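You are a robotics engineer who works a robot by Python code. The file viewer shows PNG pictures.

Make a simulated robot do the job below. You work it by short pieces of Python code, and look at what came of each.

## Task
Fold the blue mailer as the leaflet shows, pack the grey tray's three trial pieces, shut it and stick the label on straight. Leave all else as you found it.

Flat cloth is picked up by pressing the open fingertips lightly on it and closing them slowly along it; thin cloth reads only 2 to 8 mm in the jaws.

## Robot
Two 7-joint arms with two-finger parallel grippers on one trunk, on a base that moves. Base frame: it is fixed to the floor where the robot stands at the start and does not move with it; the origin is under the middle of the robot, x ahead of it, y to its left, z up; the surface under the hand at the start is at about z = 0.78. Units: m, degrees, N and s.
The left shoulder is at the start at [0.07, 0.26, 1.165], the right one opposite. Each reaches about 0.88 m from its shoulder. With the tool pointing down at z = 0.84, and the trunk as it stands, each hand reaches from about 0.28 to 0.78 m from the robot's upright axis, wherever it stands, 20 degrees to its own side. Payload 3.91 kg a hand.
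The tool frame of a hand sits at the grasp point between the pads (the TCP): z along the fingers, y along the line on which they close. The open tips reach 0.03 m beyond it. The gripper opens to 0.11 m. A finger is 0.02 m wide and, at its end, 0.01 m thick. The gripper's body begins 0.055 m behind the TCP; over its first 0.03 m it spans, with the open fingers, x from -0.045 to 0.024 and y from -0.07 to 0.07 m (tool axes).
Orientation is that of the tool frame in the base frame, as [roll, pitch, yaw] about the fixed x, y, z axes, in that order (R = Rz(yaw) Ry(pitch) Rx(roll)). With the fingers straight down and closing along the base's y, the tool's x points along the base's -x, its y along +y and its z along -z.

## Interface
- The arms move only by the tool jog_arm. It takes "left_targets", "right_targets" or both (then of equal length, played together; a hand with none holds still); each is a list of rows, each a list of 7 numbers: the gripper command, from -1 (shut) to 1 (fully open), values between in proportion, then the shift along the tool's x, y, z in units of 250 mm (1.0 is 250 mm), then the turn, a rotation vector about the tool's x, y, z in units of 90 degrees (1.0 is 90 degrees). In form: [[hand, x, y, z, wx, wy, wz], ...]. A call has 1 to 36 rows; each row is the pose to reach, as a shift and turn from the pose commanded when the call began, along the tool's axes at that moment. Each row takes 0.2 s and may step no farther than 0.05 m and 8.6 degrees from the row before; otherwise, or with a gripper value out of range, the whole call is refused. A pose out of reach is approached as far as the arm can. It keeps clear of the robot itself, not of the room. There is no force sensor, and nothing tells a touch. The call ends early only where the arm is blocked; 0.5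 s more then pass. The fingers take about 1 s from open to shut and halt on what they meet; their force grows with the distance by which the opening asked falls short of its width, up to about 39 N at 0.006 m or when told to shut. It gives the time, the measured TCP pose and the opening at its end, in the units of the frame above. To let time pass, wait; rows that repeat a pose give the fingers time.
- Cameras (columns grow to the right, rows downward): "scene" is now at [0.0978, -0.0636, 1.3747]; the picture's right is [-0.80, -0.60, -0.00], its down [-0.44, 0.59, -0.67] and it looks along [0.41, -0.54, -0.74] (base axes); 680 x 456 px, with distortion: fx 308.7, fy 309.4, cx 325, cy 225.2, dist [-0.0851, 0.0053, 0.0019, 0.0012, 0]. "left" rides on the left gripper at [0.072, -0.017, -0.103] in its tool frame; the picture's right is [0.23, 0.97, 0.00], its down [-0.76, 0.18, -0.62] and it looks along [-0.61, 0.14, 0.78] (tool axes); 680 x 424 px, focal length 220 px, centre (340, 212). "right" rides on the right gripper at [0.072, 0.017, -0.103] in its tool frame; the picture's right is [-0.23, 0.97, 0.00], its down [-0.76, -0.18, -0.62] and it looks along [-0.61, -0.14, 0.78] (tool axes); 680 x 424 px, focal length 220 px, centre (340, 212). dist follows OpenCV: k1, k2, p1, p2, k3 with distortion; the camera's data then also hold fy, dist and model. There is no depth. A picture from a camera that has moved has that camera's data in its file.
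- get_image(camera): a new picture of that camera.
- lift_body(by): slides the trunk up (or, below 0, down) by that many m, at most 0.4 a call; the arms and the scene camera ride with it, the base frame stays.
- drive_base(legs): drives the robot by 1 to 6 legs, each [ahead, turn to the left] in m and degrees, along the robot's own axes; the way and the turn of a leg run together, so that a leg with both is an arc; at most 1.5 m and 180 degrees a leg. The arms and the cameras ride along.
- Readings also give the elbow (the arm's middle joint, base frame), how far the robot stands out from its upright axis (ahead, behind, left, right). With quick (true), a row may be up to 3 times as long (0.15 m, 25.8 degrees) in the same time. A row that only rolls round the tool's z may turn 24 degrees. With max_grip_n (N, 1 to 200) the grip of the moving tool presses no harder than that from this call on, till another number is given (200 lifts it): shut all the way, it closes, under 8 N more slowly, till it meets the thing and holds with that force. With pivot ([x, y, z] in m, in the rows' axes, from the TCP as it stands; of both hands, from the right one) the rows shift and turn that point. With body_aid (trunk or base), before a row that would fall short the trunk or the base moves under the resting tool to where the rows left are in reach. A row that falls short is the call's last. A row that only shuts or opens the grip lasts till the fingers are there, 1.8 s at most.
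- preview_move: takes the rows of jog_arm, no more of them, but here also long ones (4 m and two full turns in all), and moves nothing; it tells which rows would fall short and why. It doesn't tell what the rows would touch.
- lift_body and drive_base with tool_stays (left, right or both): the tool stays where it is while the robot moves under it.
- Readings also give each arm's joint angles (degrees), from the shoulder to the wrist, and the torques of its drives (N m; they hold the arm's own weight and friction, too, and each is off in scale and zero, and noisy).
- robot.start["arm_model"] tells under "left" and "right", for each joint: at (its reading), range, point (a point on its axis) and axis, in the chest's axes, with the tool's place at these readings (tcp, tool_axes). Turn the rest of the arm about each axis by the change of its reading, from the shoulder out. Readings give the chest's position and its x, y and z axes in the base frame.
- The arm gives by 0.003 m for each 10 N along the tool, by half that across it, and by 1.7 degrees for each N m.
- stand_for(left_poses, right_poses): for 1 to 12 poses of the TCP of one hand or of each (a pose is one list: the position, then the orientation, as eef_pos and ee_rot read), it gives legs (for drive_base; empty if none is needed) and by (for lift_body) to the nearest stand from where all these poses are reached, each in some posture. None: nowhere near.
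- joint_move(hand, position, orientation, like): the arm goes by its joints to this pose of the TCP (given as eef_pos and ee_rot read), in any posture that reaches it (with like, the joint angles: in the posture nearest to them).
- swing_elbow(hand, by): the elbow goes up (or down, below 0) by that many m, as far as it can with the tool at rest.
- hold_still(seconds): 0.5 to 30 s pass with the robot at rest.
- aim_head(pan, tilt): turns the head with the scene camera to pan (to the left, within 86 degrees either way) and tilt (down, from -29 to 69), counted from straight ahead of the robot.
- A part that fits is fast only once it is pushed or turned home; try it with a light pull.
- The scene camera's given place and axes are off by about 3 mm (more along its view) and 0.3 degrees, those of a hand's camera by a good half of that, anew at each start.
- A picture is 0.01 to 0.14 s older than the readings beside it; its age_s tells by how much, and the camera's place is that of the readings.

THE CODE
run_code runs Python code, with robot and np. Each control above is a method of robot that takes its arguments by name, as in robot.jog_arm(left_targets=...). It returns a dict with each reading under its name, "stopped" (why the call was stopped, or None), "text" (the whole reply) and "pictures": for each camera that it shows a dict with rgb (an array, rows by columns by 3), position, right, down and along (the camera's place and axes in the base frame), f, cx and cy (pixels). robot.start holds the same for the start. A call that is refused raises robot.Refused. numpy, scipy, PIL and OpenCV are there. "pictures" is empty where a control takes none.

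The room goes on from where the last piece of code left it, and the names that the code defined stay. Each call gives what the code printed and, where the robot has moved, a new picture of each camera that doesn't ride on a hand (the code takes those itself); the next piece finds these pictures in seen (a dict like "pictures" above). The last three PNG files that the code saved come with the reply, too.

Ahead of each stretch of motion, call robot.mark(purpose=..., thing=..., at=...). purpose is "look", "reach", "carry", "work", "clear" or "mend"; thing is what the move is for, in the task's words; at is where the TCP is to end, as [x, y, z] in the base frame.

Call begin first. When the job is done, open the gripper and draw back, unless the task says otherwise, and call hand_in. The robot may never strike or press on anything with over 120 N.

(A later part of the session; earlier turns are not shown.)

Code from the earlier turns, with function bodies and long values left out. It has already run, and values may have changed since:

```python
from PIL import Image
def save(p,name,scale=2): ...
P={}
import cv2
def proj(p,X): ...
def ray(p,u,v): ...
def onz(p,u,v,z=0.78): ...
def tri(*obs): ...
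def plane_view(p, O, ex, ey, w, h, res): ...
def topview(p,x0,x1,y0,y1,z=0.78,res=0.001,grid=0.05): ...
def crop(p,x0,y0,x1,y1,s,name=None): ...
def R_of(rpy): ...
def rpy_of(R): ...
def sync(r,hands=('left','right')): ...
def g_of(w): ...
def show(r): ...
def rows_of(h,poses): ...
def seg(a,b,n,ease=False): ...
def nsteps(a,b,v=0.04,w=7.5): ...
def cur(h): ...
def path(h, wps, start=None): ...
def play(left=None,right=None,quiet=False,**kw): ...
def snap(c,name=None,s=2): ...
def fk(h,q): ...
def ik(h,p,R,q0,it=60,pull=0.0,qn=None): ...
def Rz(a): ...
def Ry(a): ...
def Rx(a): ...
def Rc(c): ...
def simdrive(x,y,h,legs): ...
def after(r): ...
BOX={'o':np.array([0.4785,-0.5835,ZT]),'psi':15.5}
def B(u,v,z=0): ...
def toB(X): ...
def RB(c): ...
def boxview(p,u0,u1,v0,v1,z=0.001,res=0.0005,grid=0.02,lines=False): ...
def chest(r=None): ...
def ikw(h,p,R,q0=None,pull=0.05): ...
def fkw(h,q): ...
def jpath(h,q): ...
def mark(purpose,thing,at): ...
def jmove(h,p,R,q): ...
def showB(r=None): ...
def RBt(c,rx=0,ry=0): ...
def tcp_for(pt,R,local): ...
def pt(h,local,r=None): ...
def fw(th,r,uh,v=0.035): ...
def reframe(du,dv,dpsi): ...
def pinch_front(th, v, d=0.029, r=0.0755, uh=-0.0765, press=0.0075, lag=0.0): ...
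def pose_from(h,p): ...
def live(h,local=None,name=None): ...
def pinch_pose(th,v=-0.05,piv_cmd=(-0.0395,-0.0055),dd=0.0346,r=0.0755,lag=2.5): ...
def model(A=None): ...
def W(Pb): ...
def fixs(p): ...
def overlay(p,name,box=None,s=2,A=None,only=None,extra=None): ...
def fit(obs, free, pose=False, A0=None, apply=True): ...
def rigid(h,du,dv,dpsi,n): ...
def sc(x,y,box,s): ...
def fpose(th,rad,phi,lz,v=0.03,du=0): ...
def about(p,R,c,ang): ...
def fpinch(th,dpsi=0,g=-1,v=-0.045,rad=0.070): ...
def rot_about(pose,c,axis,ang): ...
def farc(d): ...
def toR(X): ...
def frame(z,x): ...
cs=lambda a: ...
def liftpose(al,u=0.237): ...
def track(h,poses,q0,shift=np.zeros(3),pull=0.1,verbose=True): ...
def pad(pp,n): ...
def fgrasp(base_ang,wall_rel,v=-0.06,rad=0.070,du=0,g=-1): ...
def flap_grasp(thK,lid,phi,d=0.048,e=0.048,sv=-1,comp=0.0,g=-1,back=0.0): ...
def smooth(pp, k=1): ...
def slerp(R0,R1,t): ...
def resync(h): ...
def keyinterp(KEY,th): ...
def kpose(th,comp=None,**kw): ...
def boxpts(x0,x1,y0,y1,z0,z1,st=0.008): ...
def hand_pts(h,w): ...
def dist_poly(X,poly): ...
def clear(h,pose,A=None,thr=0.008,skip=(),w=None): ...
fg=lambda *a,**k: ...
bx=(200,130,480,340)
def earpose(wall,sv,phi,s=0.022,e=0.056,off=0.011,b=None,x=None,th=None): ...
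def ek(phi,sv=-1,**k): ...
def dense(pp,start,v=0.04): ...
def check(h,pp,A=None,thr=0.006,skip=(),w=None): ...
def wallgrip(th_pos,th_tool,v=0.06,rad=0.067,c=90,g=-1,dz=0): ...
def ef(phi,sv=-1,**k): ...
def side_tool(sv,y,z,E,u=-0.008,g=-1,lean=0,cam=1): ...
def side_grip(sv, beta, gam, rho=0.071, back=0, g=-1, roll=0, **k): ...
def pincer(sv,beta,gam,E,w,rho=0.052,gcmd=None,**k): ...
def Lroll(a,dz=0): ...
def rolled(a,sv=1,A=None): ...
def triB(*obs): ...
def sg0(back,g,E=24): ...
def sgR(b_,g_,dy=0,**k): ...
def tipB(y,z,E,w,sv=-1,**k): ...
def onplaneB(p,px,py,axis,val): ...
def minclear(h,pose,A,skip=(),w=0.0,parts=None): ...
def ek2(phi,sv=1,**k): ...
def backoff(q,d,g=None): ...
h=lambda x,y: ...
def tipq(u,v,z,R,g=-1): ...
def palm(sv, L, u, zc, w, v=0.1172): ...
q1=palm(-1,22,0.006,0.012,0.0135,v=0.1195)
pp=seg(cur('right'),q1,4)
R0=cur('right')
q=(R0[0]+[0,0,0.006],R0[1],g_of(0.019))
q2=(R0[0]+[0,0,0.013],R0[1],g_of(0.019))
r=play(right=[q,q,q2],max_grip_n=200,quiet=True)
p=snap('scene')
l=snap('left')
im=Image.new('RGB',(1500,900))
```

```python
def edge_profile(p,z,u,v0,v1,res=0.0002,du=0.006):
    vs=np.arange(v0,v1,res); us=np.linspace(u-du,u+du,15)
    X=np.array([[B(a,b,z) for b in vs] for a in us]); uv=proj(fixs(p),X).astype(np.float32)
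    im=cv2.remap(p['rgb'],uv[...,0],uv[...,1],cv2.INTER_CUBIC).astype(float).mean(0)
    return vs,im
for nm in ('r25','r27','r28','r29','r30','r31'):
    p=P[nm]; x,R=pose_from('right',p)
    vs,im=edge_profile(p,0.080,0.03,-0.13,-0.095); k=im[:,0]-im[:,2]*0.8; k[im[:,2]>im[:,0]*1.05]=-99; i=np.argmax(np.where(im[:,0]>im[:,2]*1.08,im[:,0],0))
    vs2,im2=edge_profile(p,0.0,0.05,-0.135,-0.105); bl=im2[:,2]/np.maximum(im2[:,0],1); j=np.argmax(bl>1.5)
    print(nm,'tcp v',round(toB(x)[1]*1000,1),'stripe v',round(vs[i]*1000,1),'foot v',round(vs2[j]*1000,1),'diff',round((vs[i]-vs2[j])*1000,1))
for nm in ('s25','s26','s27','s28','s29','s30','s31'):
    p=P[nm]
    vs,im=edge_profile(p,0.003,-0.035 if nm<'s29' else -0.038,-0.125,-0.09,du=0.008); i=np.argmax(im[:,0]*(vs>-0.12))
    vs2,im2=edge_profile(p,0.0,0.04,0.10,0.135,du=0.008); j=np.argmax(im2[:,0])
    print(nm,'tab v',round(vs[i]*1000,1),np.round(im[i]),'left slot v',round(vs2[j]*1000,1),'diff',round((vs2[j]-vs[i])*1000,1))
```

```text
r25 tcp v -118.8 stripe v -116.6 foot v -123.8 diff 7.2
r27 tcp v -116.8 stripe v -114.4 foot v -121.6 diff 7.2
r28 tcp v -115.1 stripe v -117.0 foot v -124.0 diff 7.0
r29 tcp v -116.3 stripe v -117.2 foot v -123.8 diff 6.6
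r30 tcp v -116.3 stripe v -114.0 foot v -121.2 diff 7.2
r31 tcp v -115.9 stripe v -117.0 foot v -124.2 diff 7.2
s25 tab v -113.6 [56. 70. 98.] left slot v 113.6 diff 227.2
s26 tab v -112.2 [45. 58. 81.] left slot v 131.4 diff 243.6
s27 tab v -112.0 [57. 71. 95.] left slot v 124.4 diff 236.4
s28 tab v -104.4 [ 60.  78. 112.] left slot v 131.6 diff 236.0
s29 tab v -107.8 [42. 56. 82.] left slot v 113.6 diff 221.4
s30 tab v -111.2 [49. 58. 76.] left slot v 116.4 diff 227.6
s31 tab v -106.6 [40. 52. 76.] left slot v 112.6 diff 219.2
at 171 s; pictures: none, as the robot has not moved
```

```python
def vprofile(p,v,u0,u1,z0,z1,res=0.0003):
    zs=np.arange(z0,z1,res); us=np.linspace(u0,u1,25)
    X=np.array([[B(a,v,z) for z in zs] for a in us]); uv=proj(fixs(p),X).astype(np.float32)
    return zs,cv2.remap(p['rgb'],uv[...,0],uv[...,1],cv2.INTER_CUBIC).astype(float).mean(0)
for nm,v,u0,u1 in (('l25',-0.1145,-0.06,-0.04),('l25',-0.1145,0.01,0.03),('l31',-0.116,0.03,0.06)):
    zs,im=vprofile(P[nm],v,u0,u1,0.068,0.09); print(nm,[(round(z*1000,1),int(c[0])) for z,c in zip(zs[::3],im[::3])])
for nm,v,u0,u1 in (('l25',-0.1135,-0.05,-0.03),('l25',-0.1135,-0.015,0.01),('l31',-0.107,0.005,0.018)):
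    zs,im=vprofile(P[nm],v,u0,u1,-0.006,0.012); print(nm,[(round(z*1000,1),int(c[0]),int(c[2])) for z,c in zip(zs[::3],im[::3])])
# side views of the grippers
crop(P['s31'],120,225,230,305,10,'c1.png')
crop(P['r27'],0,250,180,424,6,'c2.png')
crop(P['l25'],195,150,285,240,11,'c3.png')
```

```text
l25 [(np.float64(68.0), 13), (np.float64(68.9), 13), (np.float64(69.8), 13), (np.float64(70.7), 13), (np.float64(71.6), 12), (np.float64(72.5), 12), (np.float64(73.4), 12), (np.float64(74.3), 11), (np.float64(75.2), 9), (np.float64(76.1), 8), (np.float64(77.0), 15), (np.float64(77.9), 34), (np.float64(78.8), 70), (np.float64(79.7), 110), (np.float64(80.6), 138), (np.float64(81.5), 145), (np.float64(82.4), 141), (np.float64(83.3), 139), (np.float64(84.2), 140), (np.float64(85.1), 141), (np.float64(86.0), 143), (np.float64(86.9), 146), (np.float64(87.8), 148), (np.float64(88.7), 150), (np.float64(89.6), 152)]
l25 [(np.float64(68.0), 27), (np.float64(68.9), 27), (np.float64(69.8), 27), (np.float64(70.7), 27), (np.float64(71.6), 27), (np.float64(72.5), 28), (np.float64(73.4), 29), (np.float64(74.3), 28), (np.float64(75.2), 28), (np.float64(76.1), 32), (np.float64(77.0), 43), (np.float64(77.9), 66), (np.float64(78.8), 95), (np.float64(79.7), 114), (np.float64(80.6), 114), (np.float64(81.5), 107), (np.float64(82.4), 104), (np.float64(83.3), 104), (np.float64(84.2), 104), (np.float64(85.1), 105), (np.float64(86.0), 105), (np.float64(86.9), 106), (np.float64(87.8), 106), (np.float64(88.7), 108), (np.float64(89.6), 109)]
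l31 [(np.float64(68.0), 30), (np.float64(68.9), 30), (np.float64(69.8), 29), (np.float64(70.7), 30), (np.float64(71.6), 30), (np.float64(72.5), 30), (np.float64(73.4), 29), (np.float64(74.3), 28), (np.float64(75.2), 34), (np.float64(76.1), 54), (np.float64(77.0), 89), (np.float64(77.9), 134), (np.float64(78.8), 170), (np.float64(79.7), 180), (np.float64(80.6), 158), (np.float64(81.5), 117), (np.float64(82.4), 83), (np.float64(83.3), 66), (np.float64(84.2), 64), (np.float64(85.1), 69), (np.float64(86.0), 72), (np.float64(86.9), 75), (np.float64(87.8), 77), (np.float64(88.7), 78), (np.float64(89.6), 81)]
l25 [(np.float64(-6.0), 38, 104), (np.float64(-5.1), 35, 99), (np.float64(-4.2), 33, 95), (np.float64(-3.3), 32, 92), (np.float64(-2.4), 33, 89), (np.float64(-1.5), 35, 88), (np.float64(-0.6), 36, 84), (np.float64(0.3), 33, 75), (np.float64(1.2), 28, 64), (np.float64(2.1), 30, 61), (np.float64(3.0), 36, 63), (np.float64(3.9), 34, 59), (np.float64(4.8), 24, 49), (np.float64(5.7), 15, 43), (np.float64(6.6), 14, 44), (np.float64(7.5), 13, 47), (np.float64(8.4), 13, 49), (np.float64(9.3), 13, 51), (np.float64(10.2), 13, 52), (np.float64(11.1), 12, 52), (np.float64(12.0), 12, 53)]
l25 [(np.float64(-6.0), 33, 98), (np.float64(-5.1), 32, 94), (np.float64(-4.2), 30, 91), (np.float64(-3.3), 29, 87), (np.float64(-2.4), 28, 84), (np.float64(-1.5), 27, 81), (np.float64(-0.6), 28, 79), (np.float64(0.3), 31, 78), (np.float64(1.2), 31, 74), (np.float64(2.1), 25, 64), (np.float64(3.0), 13, 48), (np.float64(3.9), 2, 34), (np.float64(4.8), 0, 29), (np.float64(5.7), 4, 36), (np.float64(6.6), 12, 46), (np.float64(7.5), 16, 52), (np.float64(8.4), 16, 54), (np.float64(9.3), 14, 54), (np.float64(10.2), 13, 53), (np.float64(11.1), 12, 53), (np.float64(12.0), 12, 52)]
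l31 [(np.float64(-6.0), 50, 137), (np.float64(-5.1), 48, 133), (np.float64(-4.2), 46, 129), (np.float64(-3.3), 44, 125), (np.float64(-2.4), 42, 120), (np.float64(-1.5), 40, 116), (np.float64(-0.6), 41, 114), (np.float64(0.3), 44, 113), (np.float64(1.2), 47, 111), (np.float64(2.1), 45, 106), (np.float64(3.0), 35, 92), (np.float64(3.9), 22, 76), (np.float64(4.8), 14, 66), (np.float64(5.7), 14, 65), (np.float64(6.6), 18, 68), (np.float64(7.5), 21, 73), (np.float64(8.4), 23, 76), (np.float64(9.3), 24, 78), (np.float64(10.2), 25, 81), (np.float64(11.1), 28, 85), (np.float64(12.0), 31, 89)]
at 171 s; pictures: c1.png, c2.png, c3.png
```

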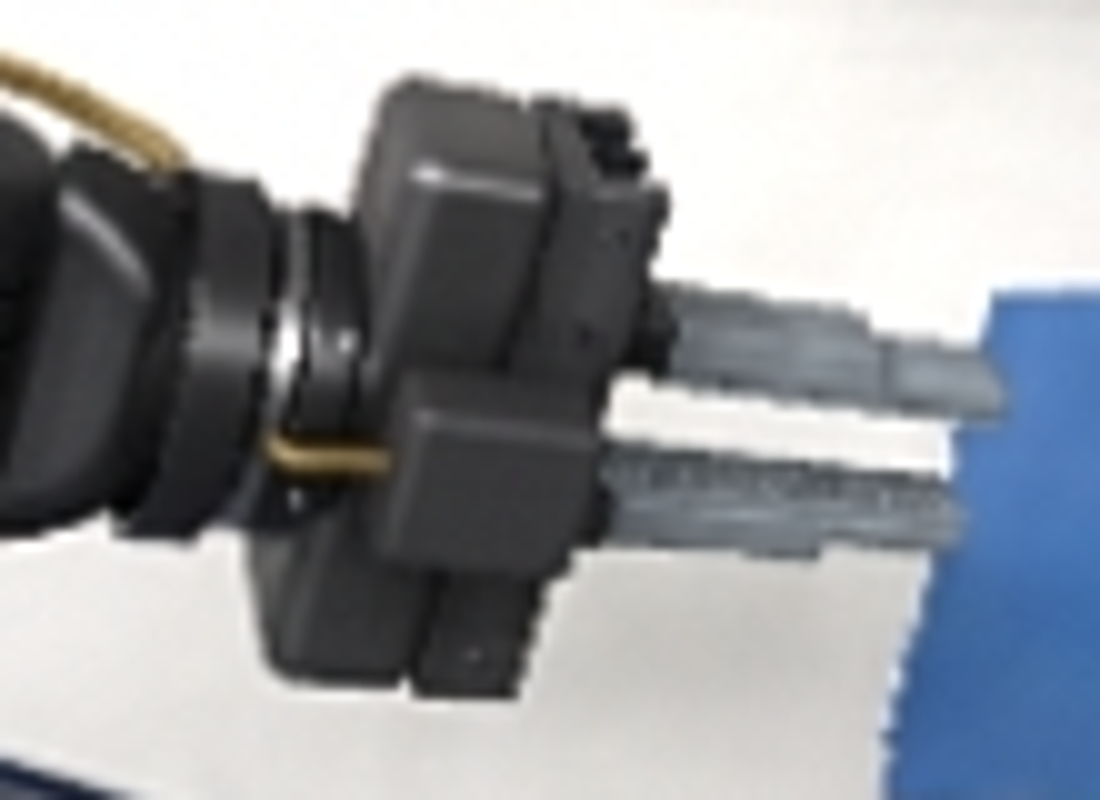

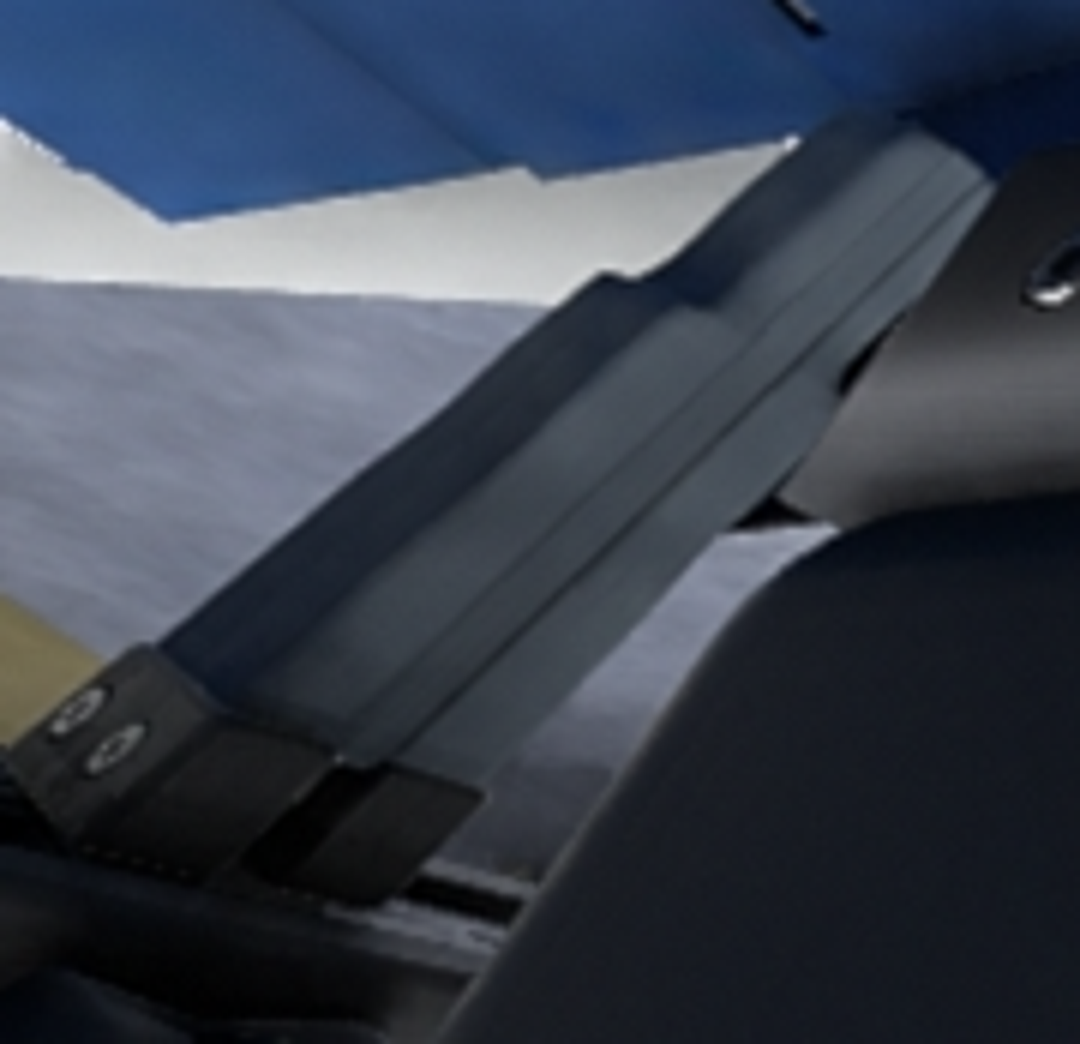

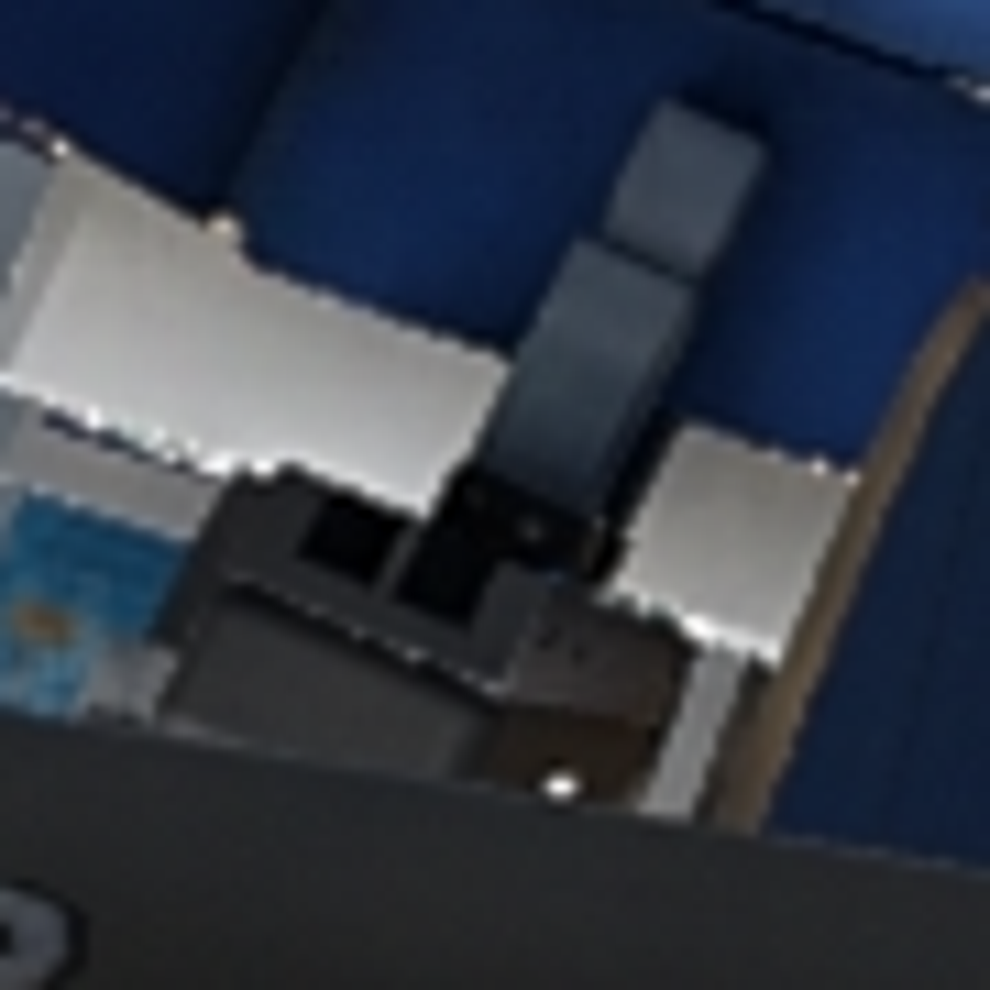

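```python
reframe(0.003,-0.003,0)
def palm2(sv,L,tilt,u,v,zc,g):
    R=side_tool(sv,0,0,90+tilt,lean=L)[1]
    tip=B(u,sv*v,zc+0.01*cs(L)[1]); return (tip-0.03*R[:,2],R,g)
R0=cur('right'); tip0=toB(R0[0]+0.03*R0[1][:,2]); print('tip cmd',np.round(tip0*1000,1))
q1=palm2(-1,27,3,tip0[0]+0.002,0.1195,0.0075,g_of(0.019))
mark('work','right side wall of the blue mailer',q1[0])
r=play(right=seg(R0,q1,2),quiet=True); print(r['right_joint torques'])
live('right',local=[-0.01,0,0.03])
r=play(right=[(q1[0],q1[1],-1)],max_grip_n=16,quiet=True); print(r['time_s'],r['right_width'],r['right_joint torques'])
live('right',local=[-0.01,0,0.03],name='r32')
if r['right_width']<0.0105:
    q=(q1[0]+[0,0,-0.016],q1[1],-1)
    r=play(right=seg(cur('right'),q,3),max_grip_n=12,quiet=True)
    print(r['time_s'],r['right_width'],r['right_joint torques'])
live('right',local=[-0.01,0,0.03],name='r33')
p=snap('scene'); P['s33']=p
im=np.array(crop(p,335,240,405,315,14)).astype(float); Image.fromarray(np.clip((im/255)**0.7*255*1.1,0,255).astype(np.uint8)).save('c2.png')
```

```text
tip cmd [  -7.  -116.5   12.5]
[19.38, -0.28, 2.92, 2.02, -0.01, -0.45, -0.03]
  live right tcp [ -18.5 -113.    41.8] err [-1.1  5.   2.5] [0.4 0.9 0.4] ('pt', array([ -15.7, -114.4,   10.3]))
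173.1 0.0103 [19.2, -0.44, 3.43, 2.37, 0.05, -0.29, -0.31]
  live right tcp [ -18.9 -114.7   43.3] err [-1.5  3.3  4. ] [1.3 0.8 0.5] ('pt', array([ -16. , -115.6,   11.8]))
174.2 0.0103 [5.7, -2.6, -0.65, 1.03, 1.18, 1.27, -0.33]
  live right tcp [ -18.9 -114.8   38.4] err [-1.6  3.3 15.1] [1.6 1.9 0.6] ('pt', array([ -16.7, -115.6,    6.9]))
at 174 s; pictures: scene, r32.png, r33.png, c2.png
```

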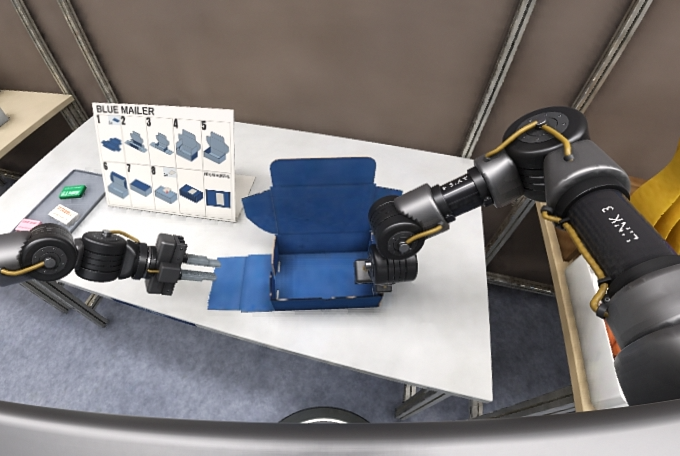

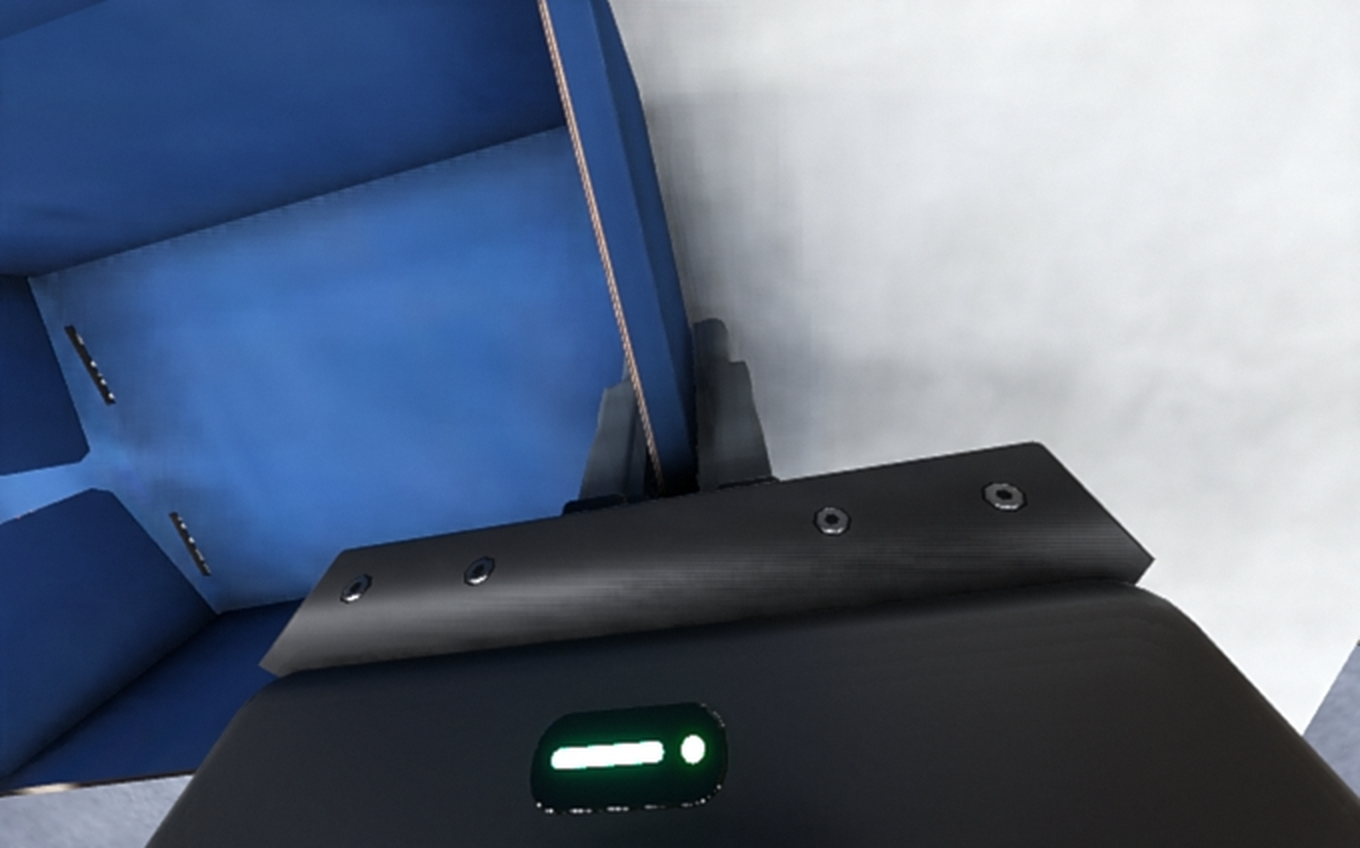

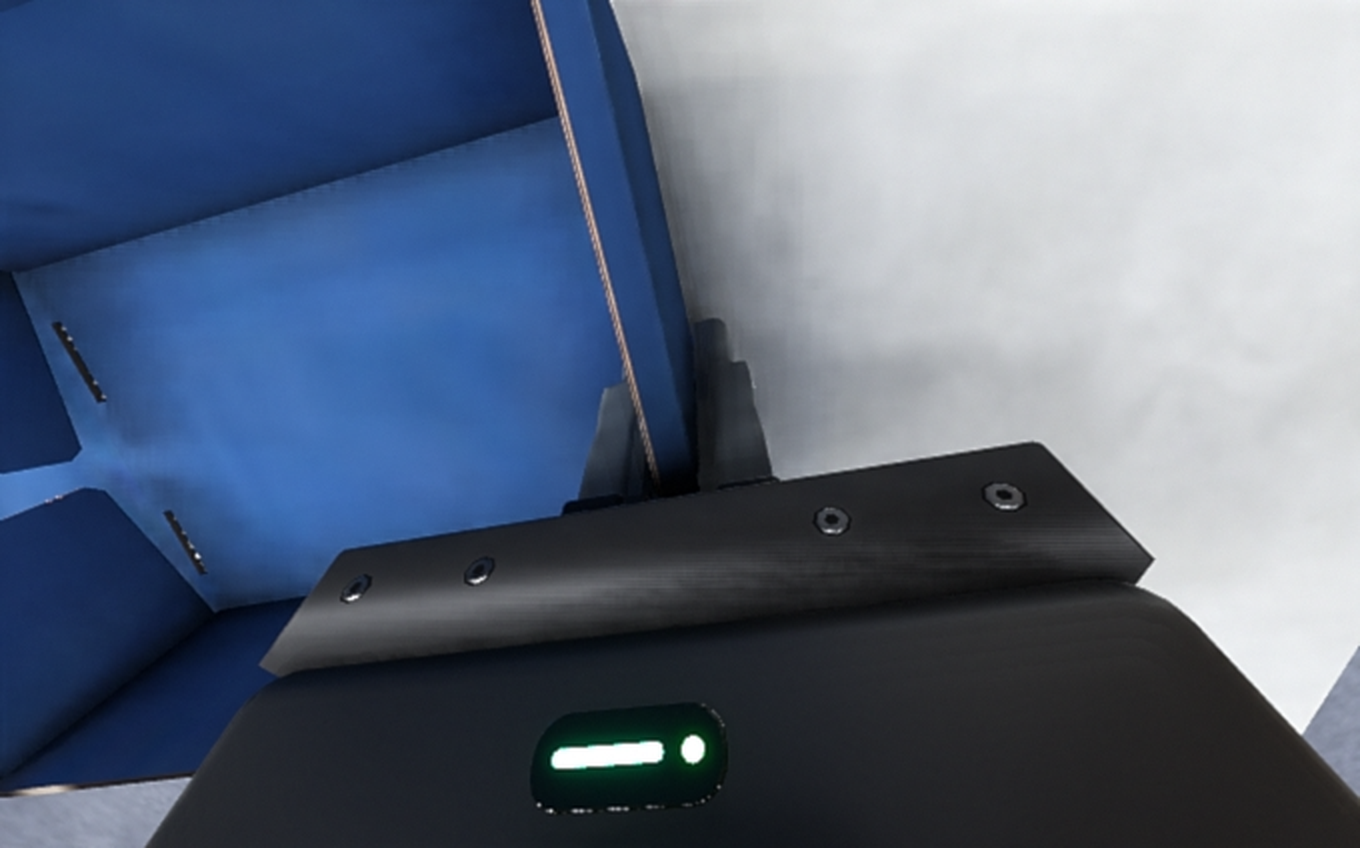

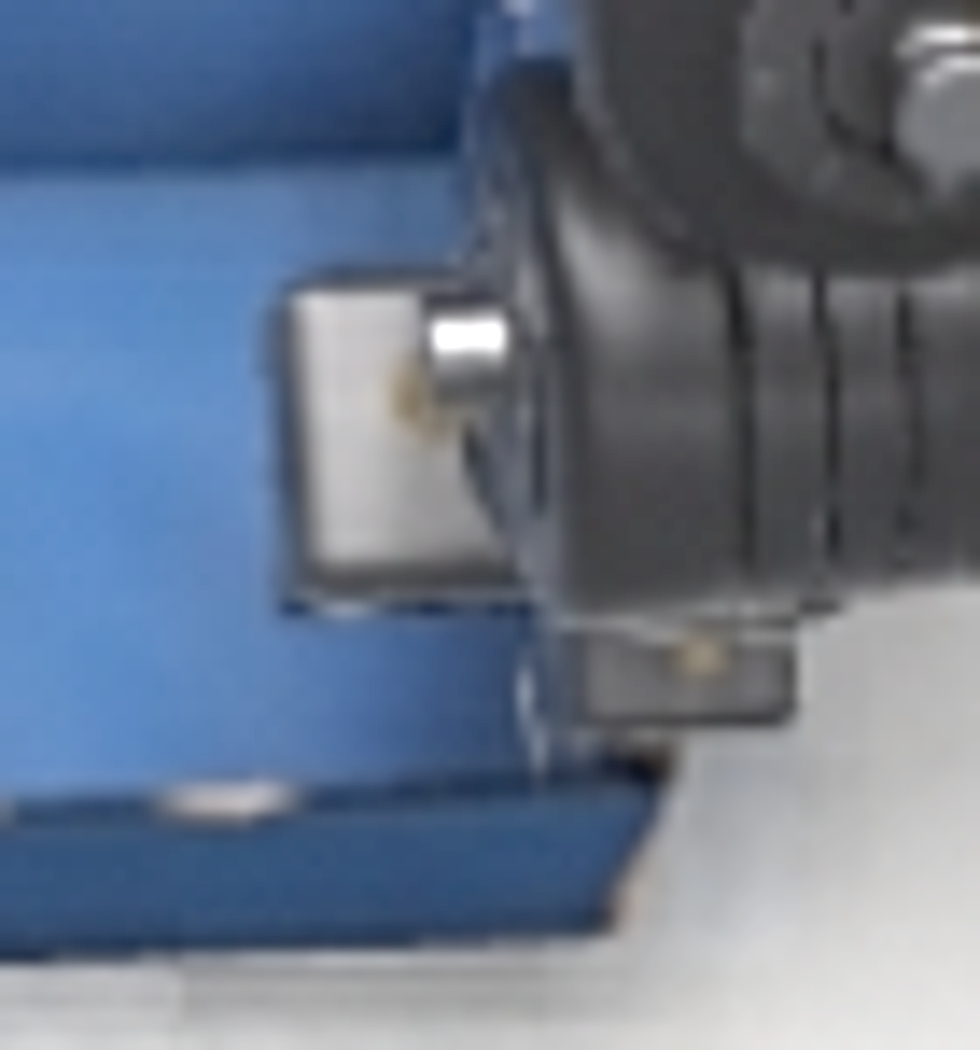

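```python
R0=cur('right')
r=play(right=[R0,R0],max_grip_n=200,quiet=True); print(r['time_s'],r['right_width'],r['right_joint torques'])
live('right',local=[-0.01,0,0.03],name='r34'); P['s34']=snap('scene')
r=play(right=[(R0[0],R0[1],g_of(0.022))],quiet=True); print(r['time_s'],r['right_width'],r['right_joint torques'])
live('right',local=[-0.01,0,0.03],name='r35')
p=snap('scene'); P['s35']=p; P['l35']=snap('left')
im=Image.new('RGB',(1500,900))
for i,pp_ in enumerate((P['s34'],p)):
    a=np.array(crop(pp_,345,245,395,305,15)).astype(float); im.paste(Image.fromarray(np.clip((a/255)**0.7*255*1.1,0,255).astype(np.uint8)),(750*i,0))
im.save('c2.png')
def wallmeas(nm):
    p=P[nm]; x,R=pose_from('right',p)
    vs,im=edge_profile(p,0.079,0.02,-0.13,-0.095); i=np.argmax(np.where(im[:,0]>im[:,2]*1.08,im[:,0],0))
    vs2,im2=edge_profile(p,0.0,0.05,-0.135,-0.105); bl=im2[:,2]/np.maximum(im2[:,0],1); j=np.argmax(bl>1.5)
    print(nm,'tcp v',round(toB(x)[1]*1000,1),'stripe v',round(vs[i]*1000,1),'foot v',round(vs2[j]*1000,1),'diff',round((vs[i]-vs2[j])*1000,1))
for nm in ('r31','r32','r33','r34','r35'): wallmeas(nm)
for nm in ('s30','s31','s33','s34','s35'):
    p=P[nm]; vs,im=edge_profile(p,0.003,-0.04,-0.125,-0.09,du=0.008); i=np.argmax(im[:,0]*(vs>-0.115)); print(nm,'tab v',round(vs[i]*1000,1),np.round(im[i]))
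```

```text
175.0 0.0089 [4.3, -3.11, -1.24, 1.55, 0.93, 1.14, -0.43]
  live right tcp [ -19.1 -114.9   39.1] err [-1.7  3.2 15.8] [2.1 2.  0.3] ('pt', array([ -16.9, -115.4,    7.6]))
175.6 0.0221 [8.74, -2.96, -0.15, 0.31, 1.18, 0.05, 0.34]
  live right tcp [ -19.  -114.5   36.5] err [-1.6  3.5 13.2] [1.1 2.8 1. ] ('pt', array([ -17.2, -115.5,    4.9]))
r31 tcp v -112.9 stripe v -113.8 foot v -121.2 diff 7.4
r32 tcp v -114.7 stripe v -111.0 foot v -118.4 diff 7.4
r33 tcp v -114.8 stripe v -111.4 foot v -118.6 diff 7.2
r34 tcp v -114.9 stripe v -111.2 foot v -118.6 diff 7.4
r35 tcp v -114.5 stripe v -111.2 foot v -118.6 diff 7.4
s30 tab v -108.0 [49. 58. 76.]
s31 tab v -103.8 [41. 54. 78.]
s33 tab v -110.4 [67. 77. 95.]
s34 tab v -110.0 [54. 64. 84.]
s35 tab v -90.2 [30. 49. 85.]
at 176 s; pictures: scene, r34.png, r35.png, c2.png
```

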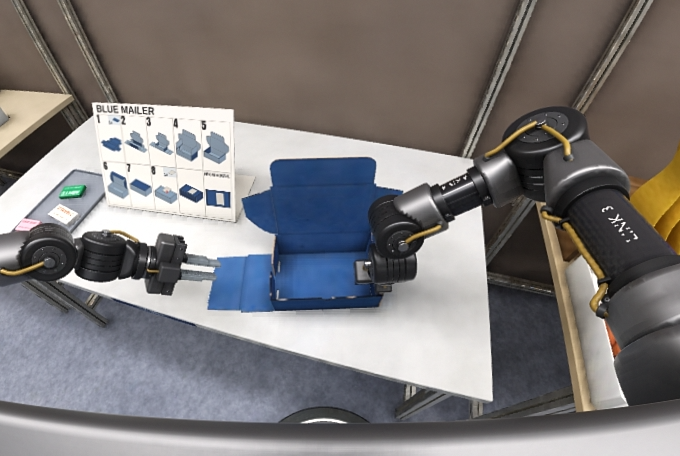

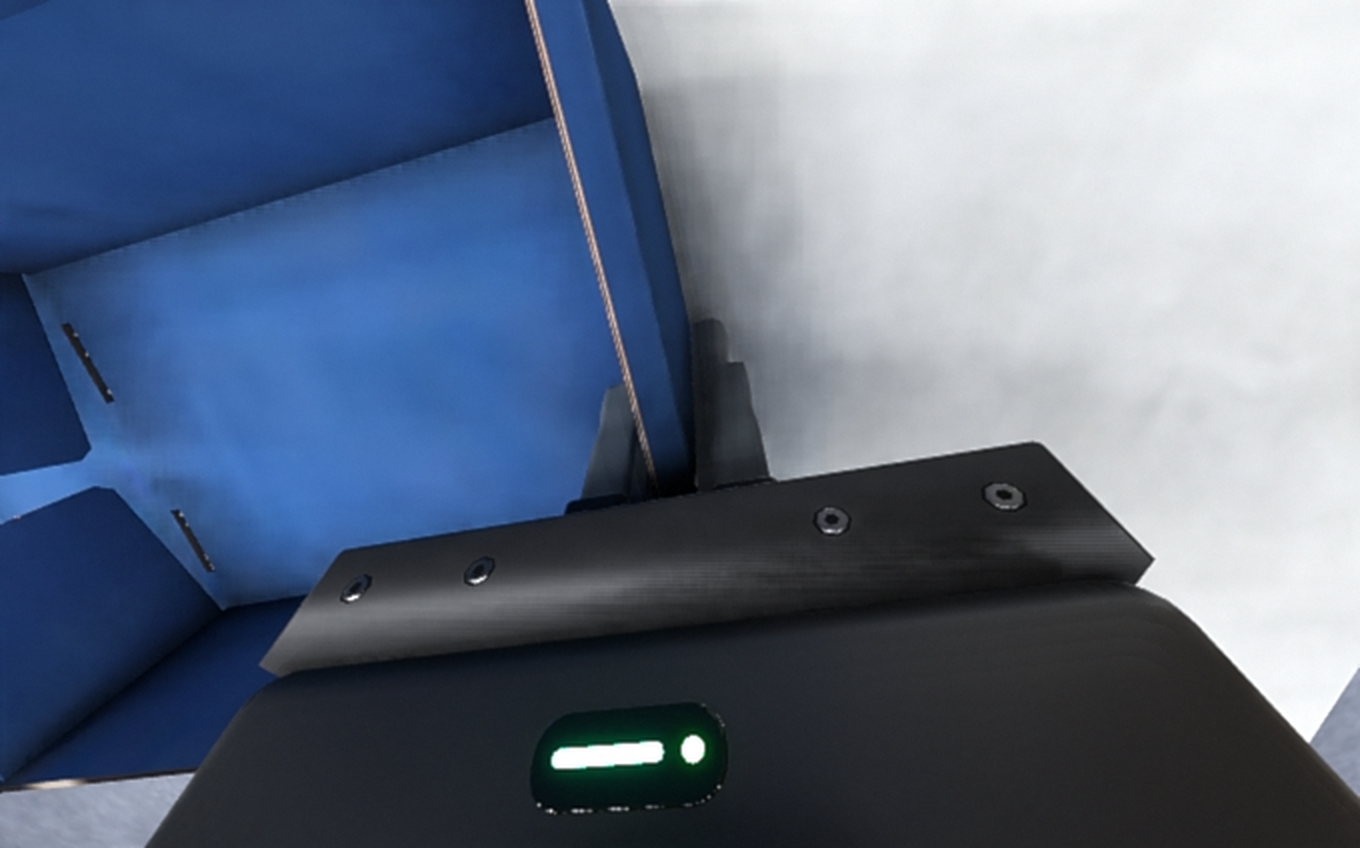

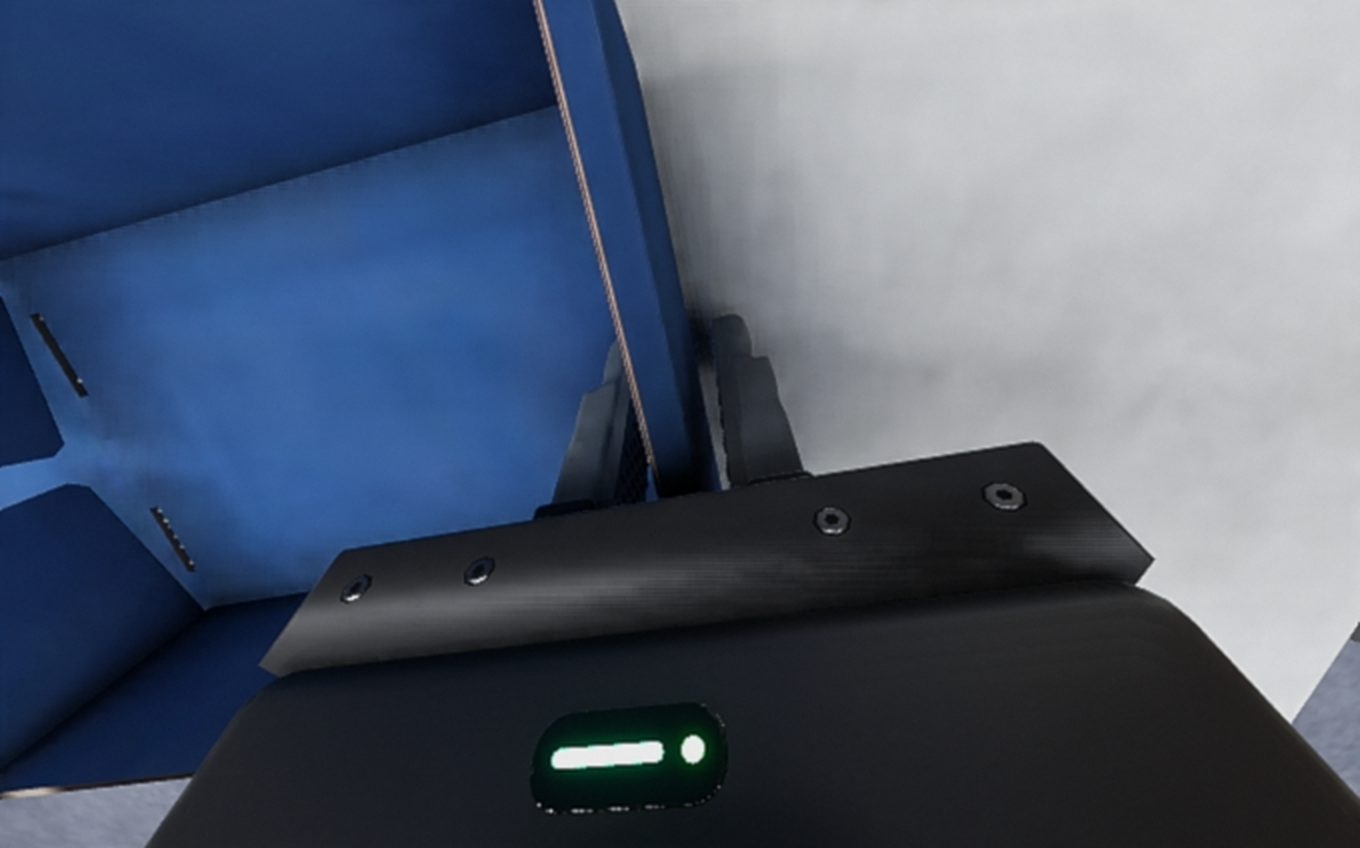

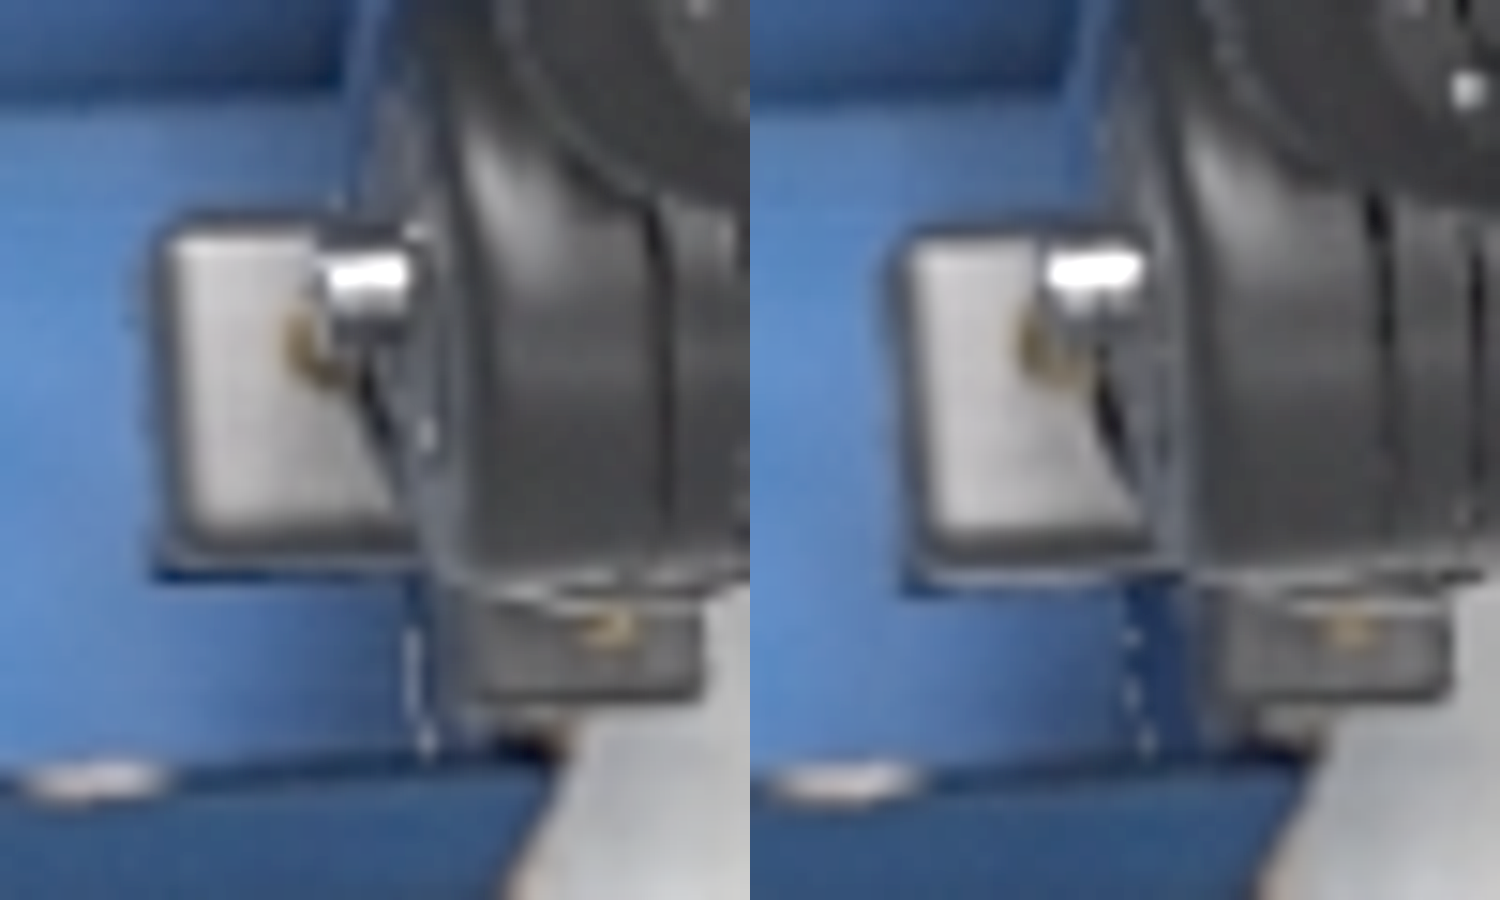

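```python
R0=cur('right')
r=play(right=[(R0[0],R0[1],g_of(0.036))],quiet=True); print(r['time_s'],r['right_width'],r['right_joint torques'])
live('right',local=[-0.01,0,0.03],name='r36')
p=snap('scene'); P['s36']=p; P['l36']=snap('left')
im=Image.new('RGB',(1500,900))
for i,pp_ in enumerate((P['s35'],p)):
    a=np.array(crop(pp_,345,245,395,305,15)).astype(float); im.paste(Image.fromarray(np.clip((a/255)**0.7*255*1.1,0,255).astype(np.uint8)),(750*i,0))
im.save('c2.png')
wallmeas('r36')
im=Image.new('RGB',(1500,900))
for i,pp_ in enumerate((P['l35'],P['l36'])):
    a=np.array(crop(pp_,345,125,420,215,10)).astype(float); im.paste(Image.fromarray(np.clip((a/255)**0.6*255*1.1,0,255).astype(np.uint8)),(750*i,0))
im.save('c1.png')
```

```text
176.4 0.0361 [7.38, -2.79, 0.4, 0.77, 1.25, 0.17, 0.35]
  live right tcp [ -19.  -114.5   36.3] err [-1.6  3.5 13. ] [1.1 2.9 0.9] ('pt', array([ -17.3, -115.6,    4.8]))
r36 tcp v -114.5 stripe v -111.2 foot v -118.6 diff 7.4
at 176 s; pictures: scene, r36.png, c2.png, c1.png
```

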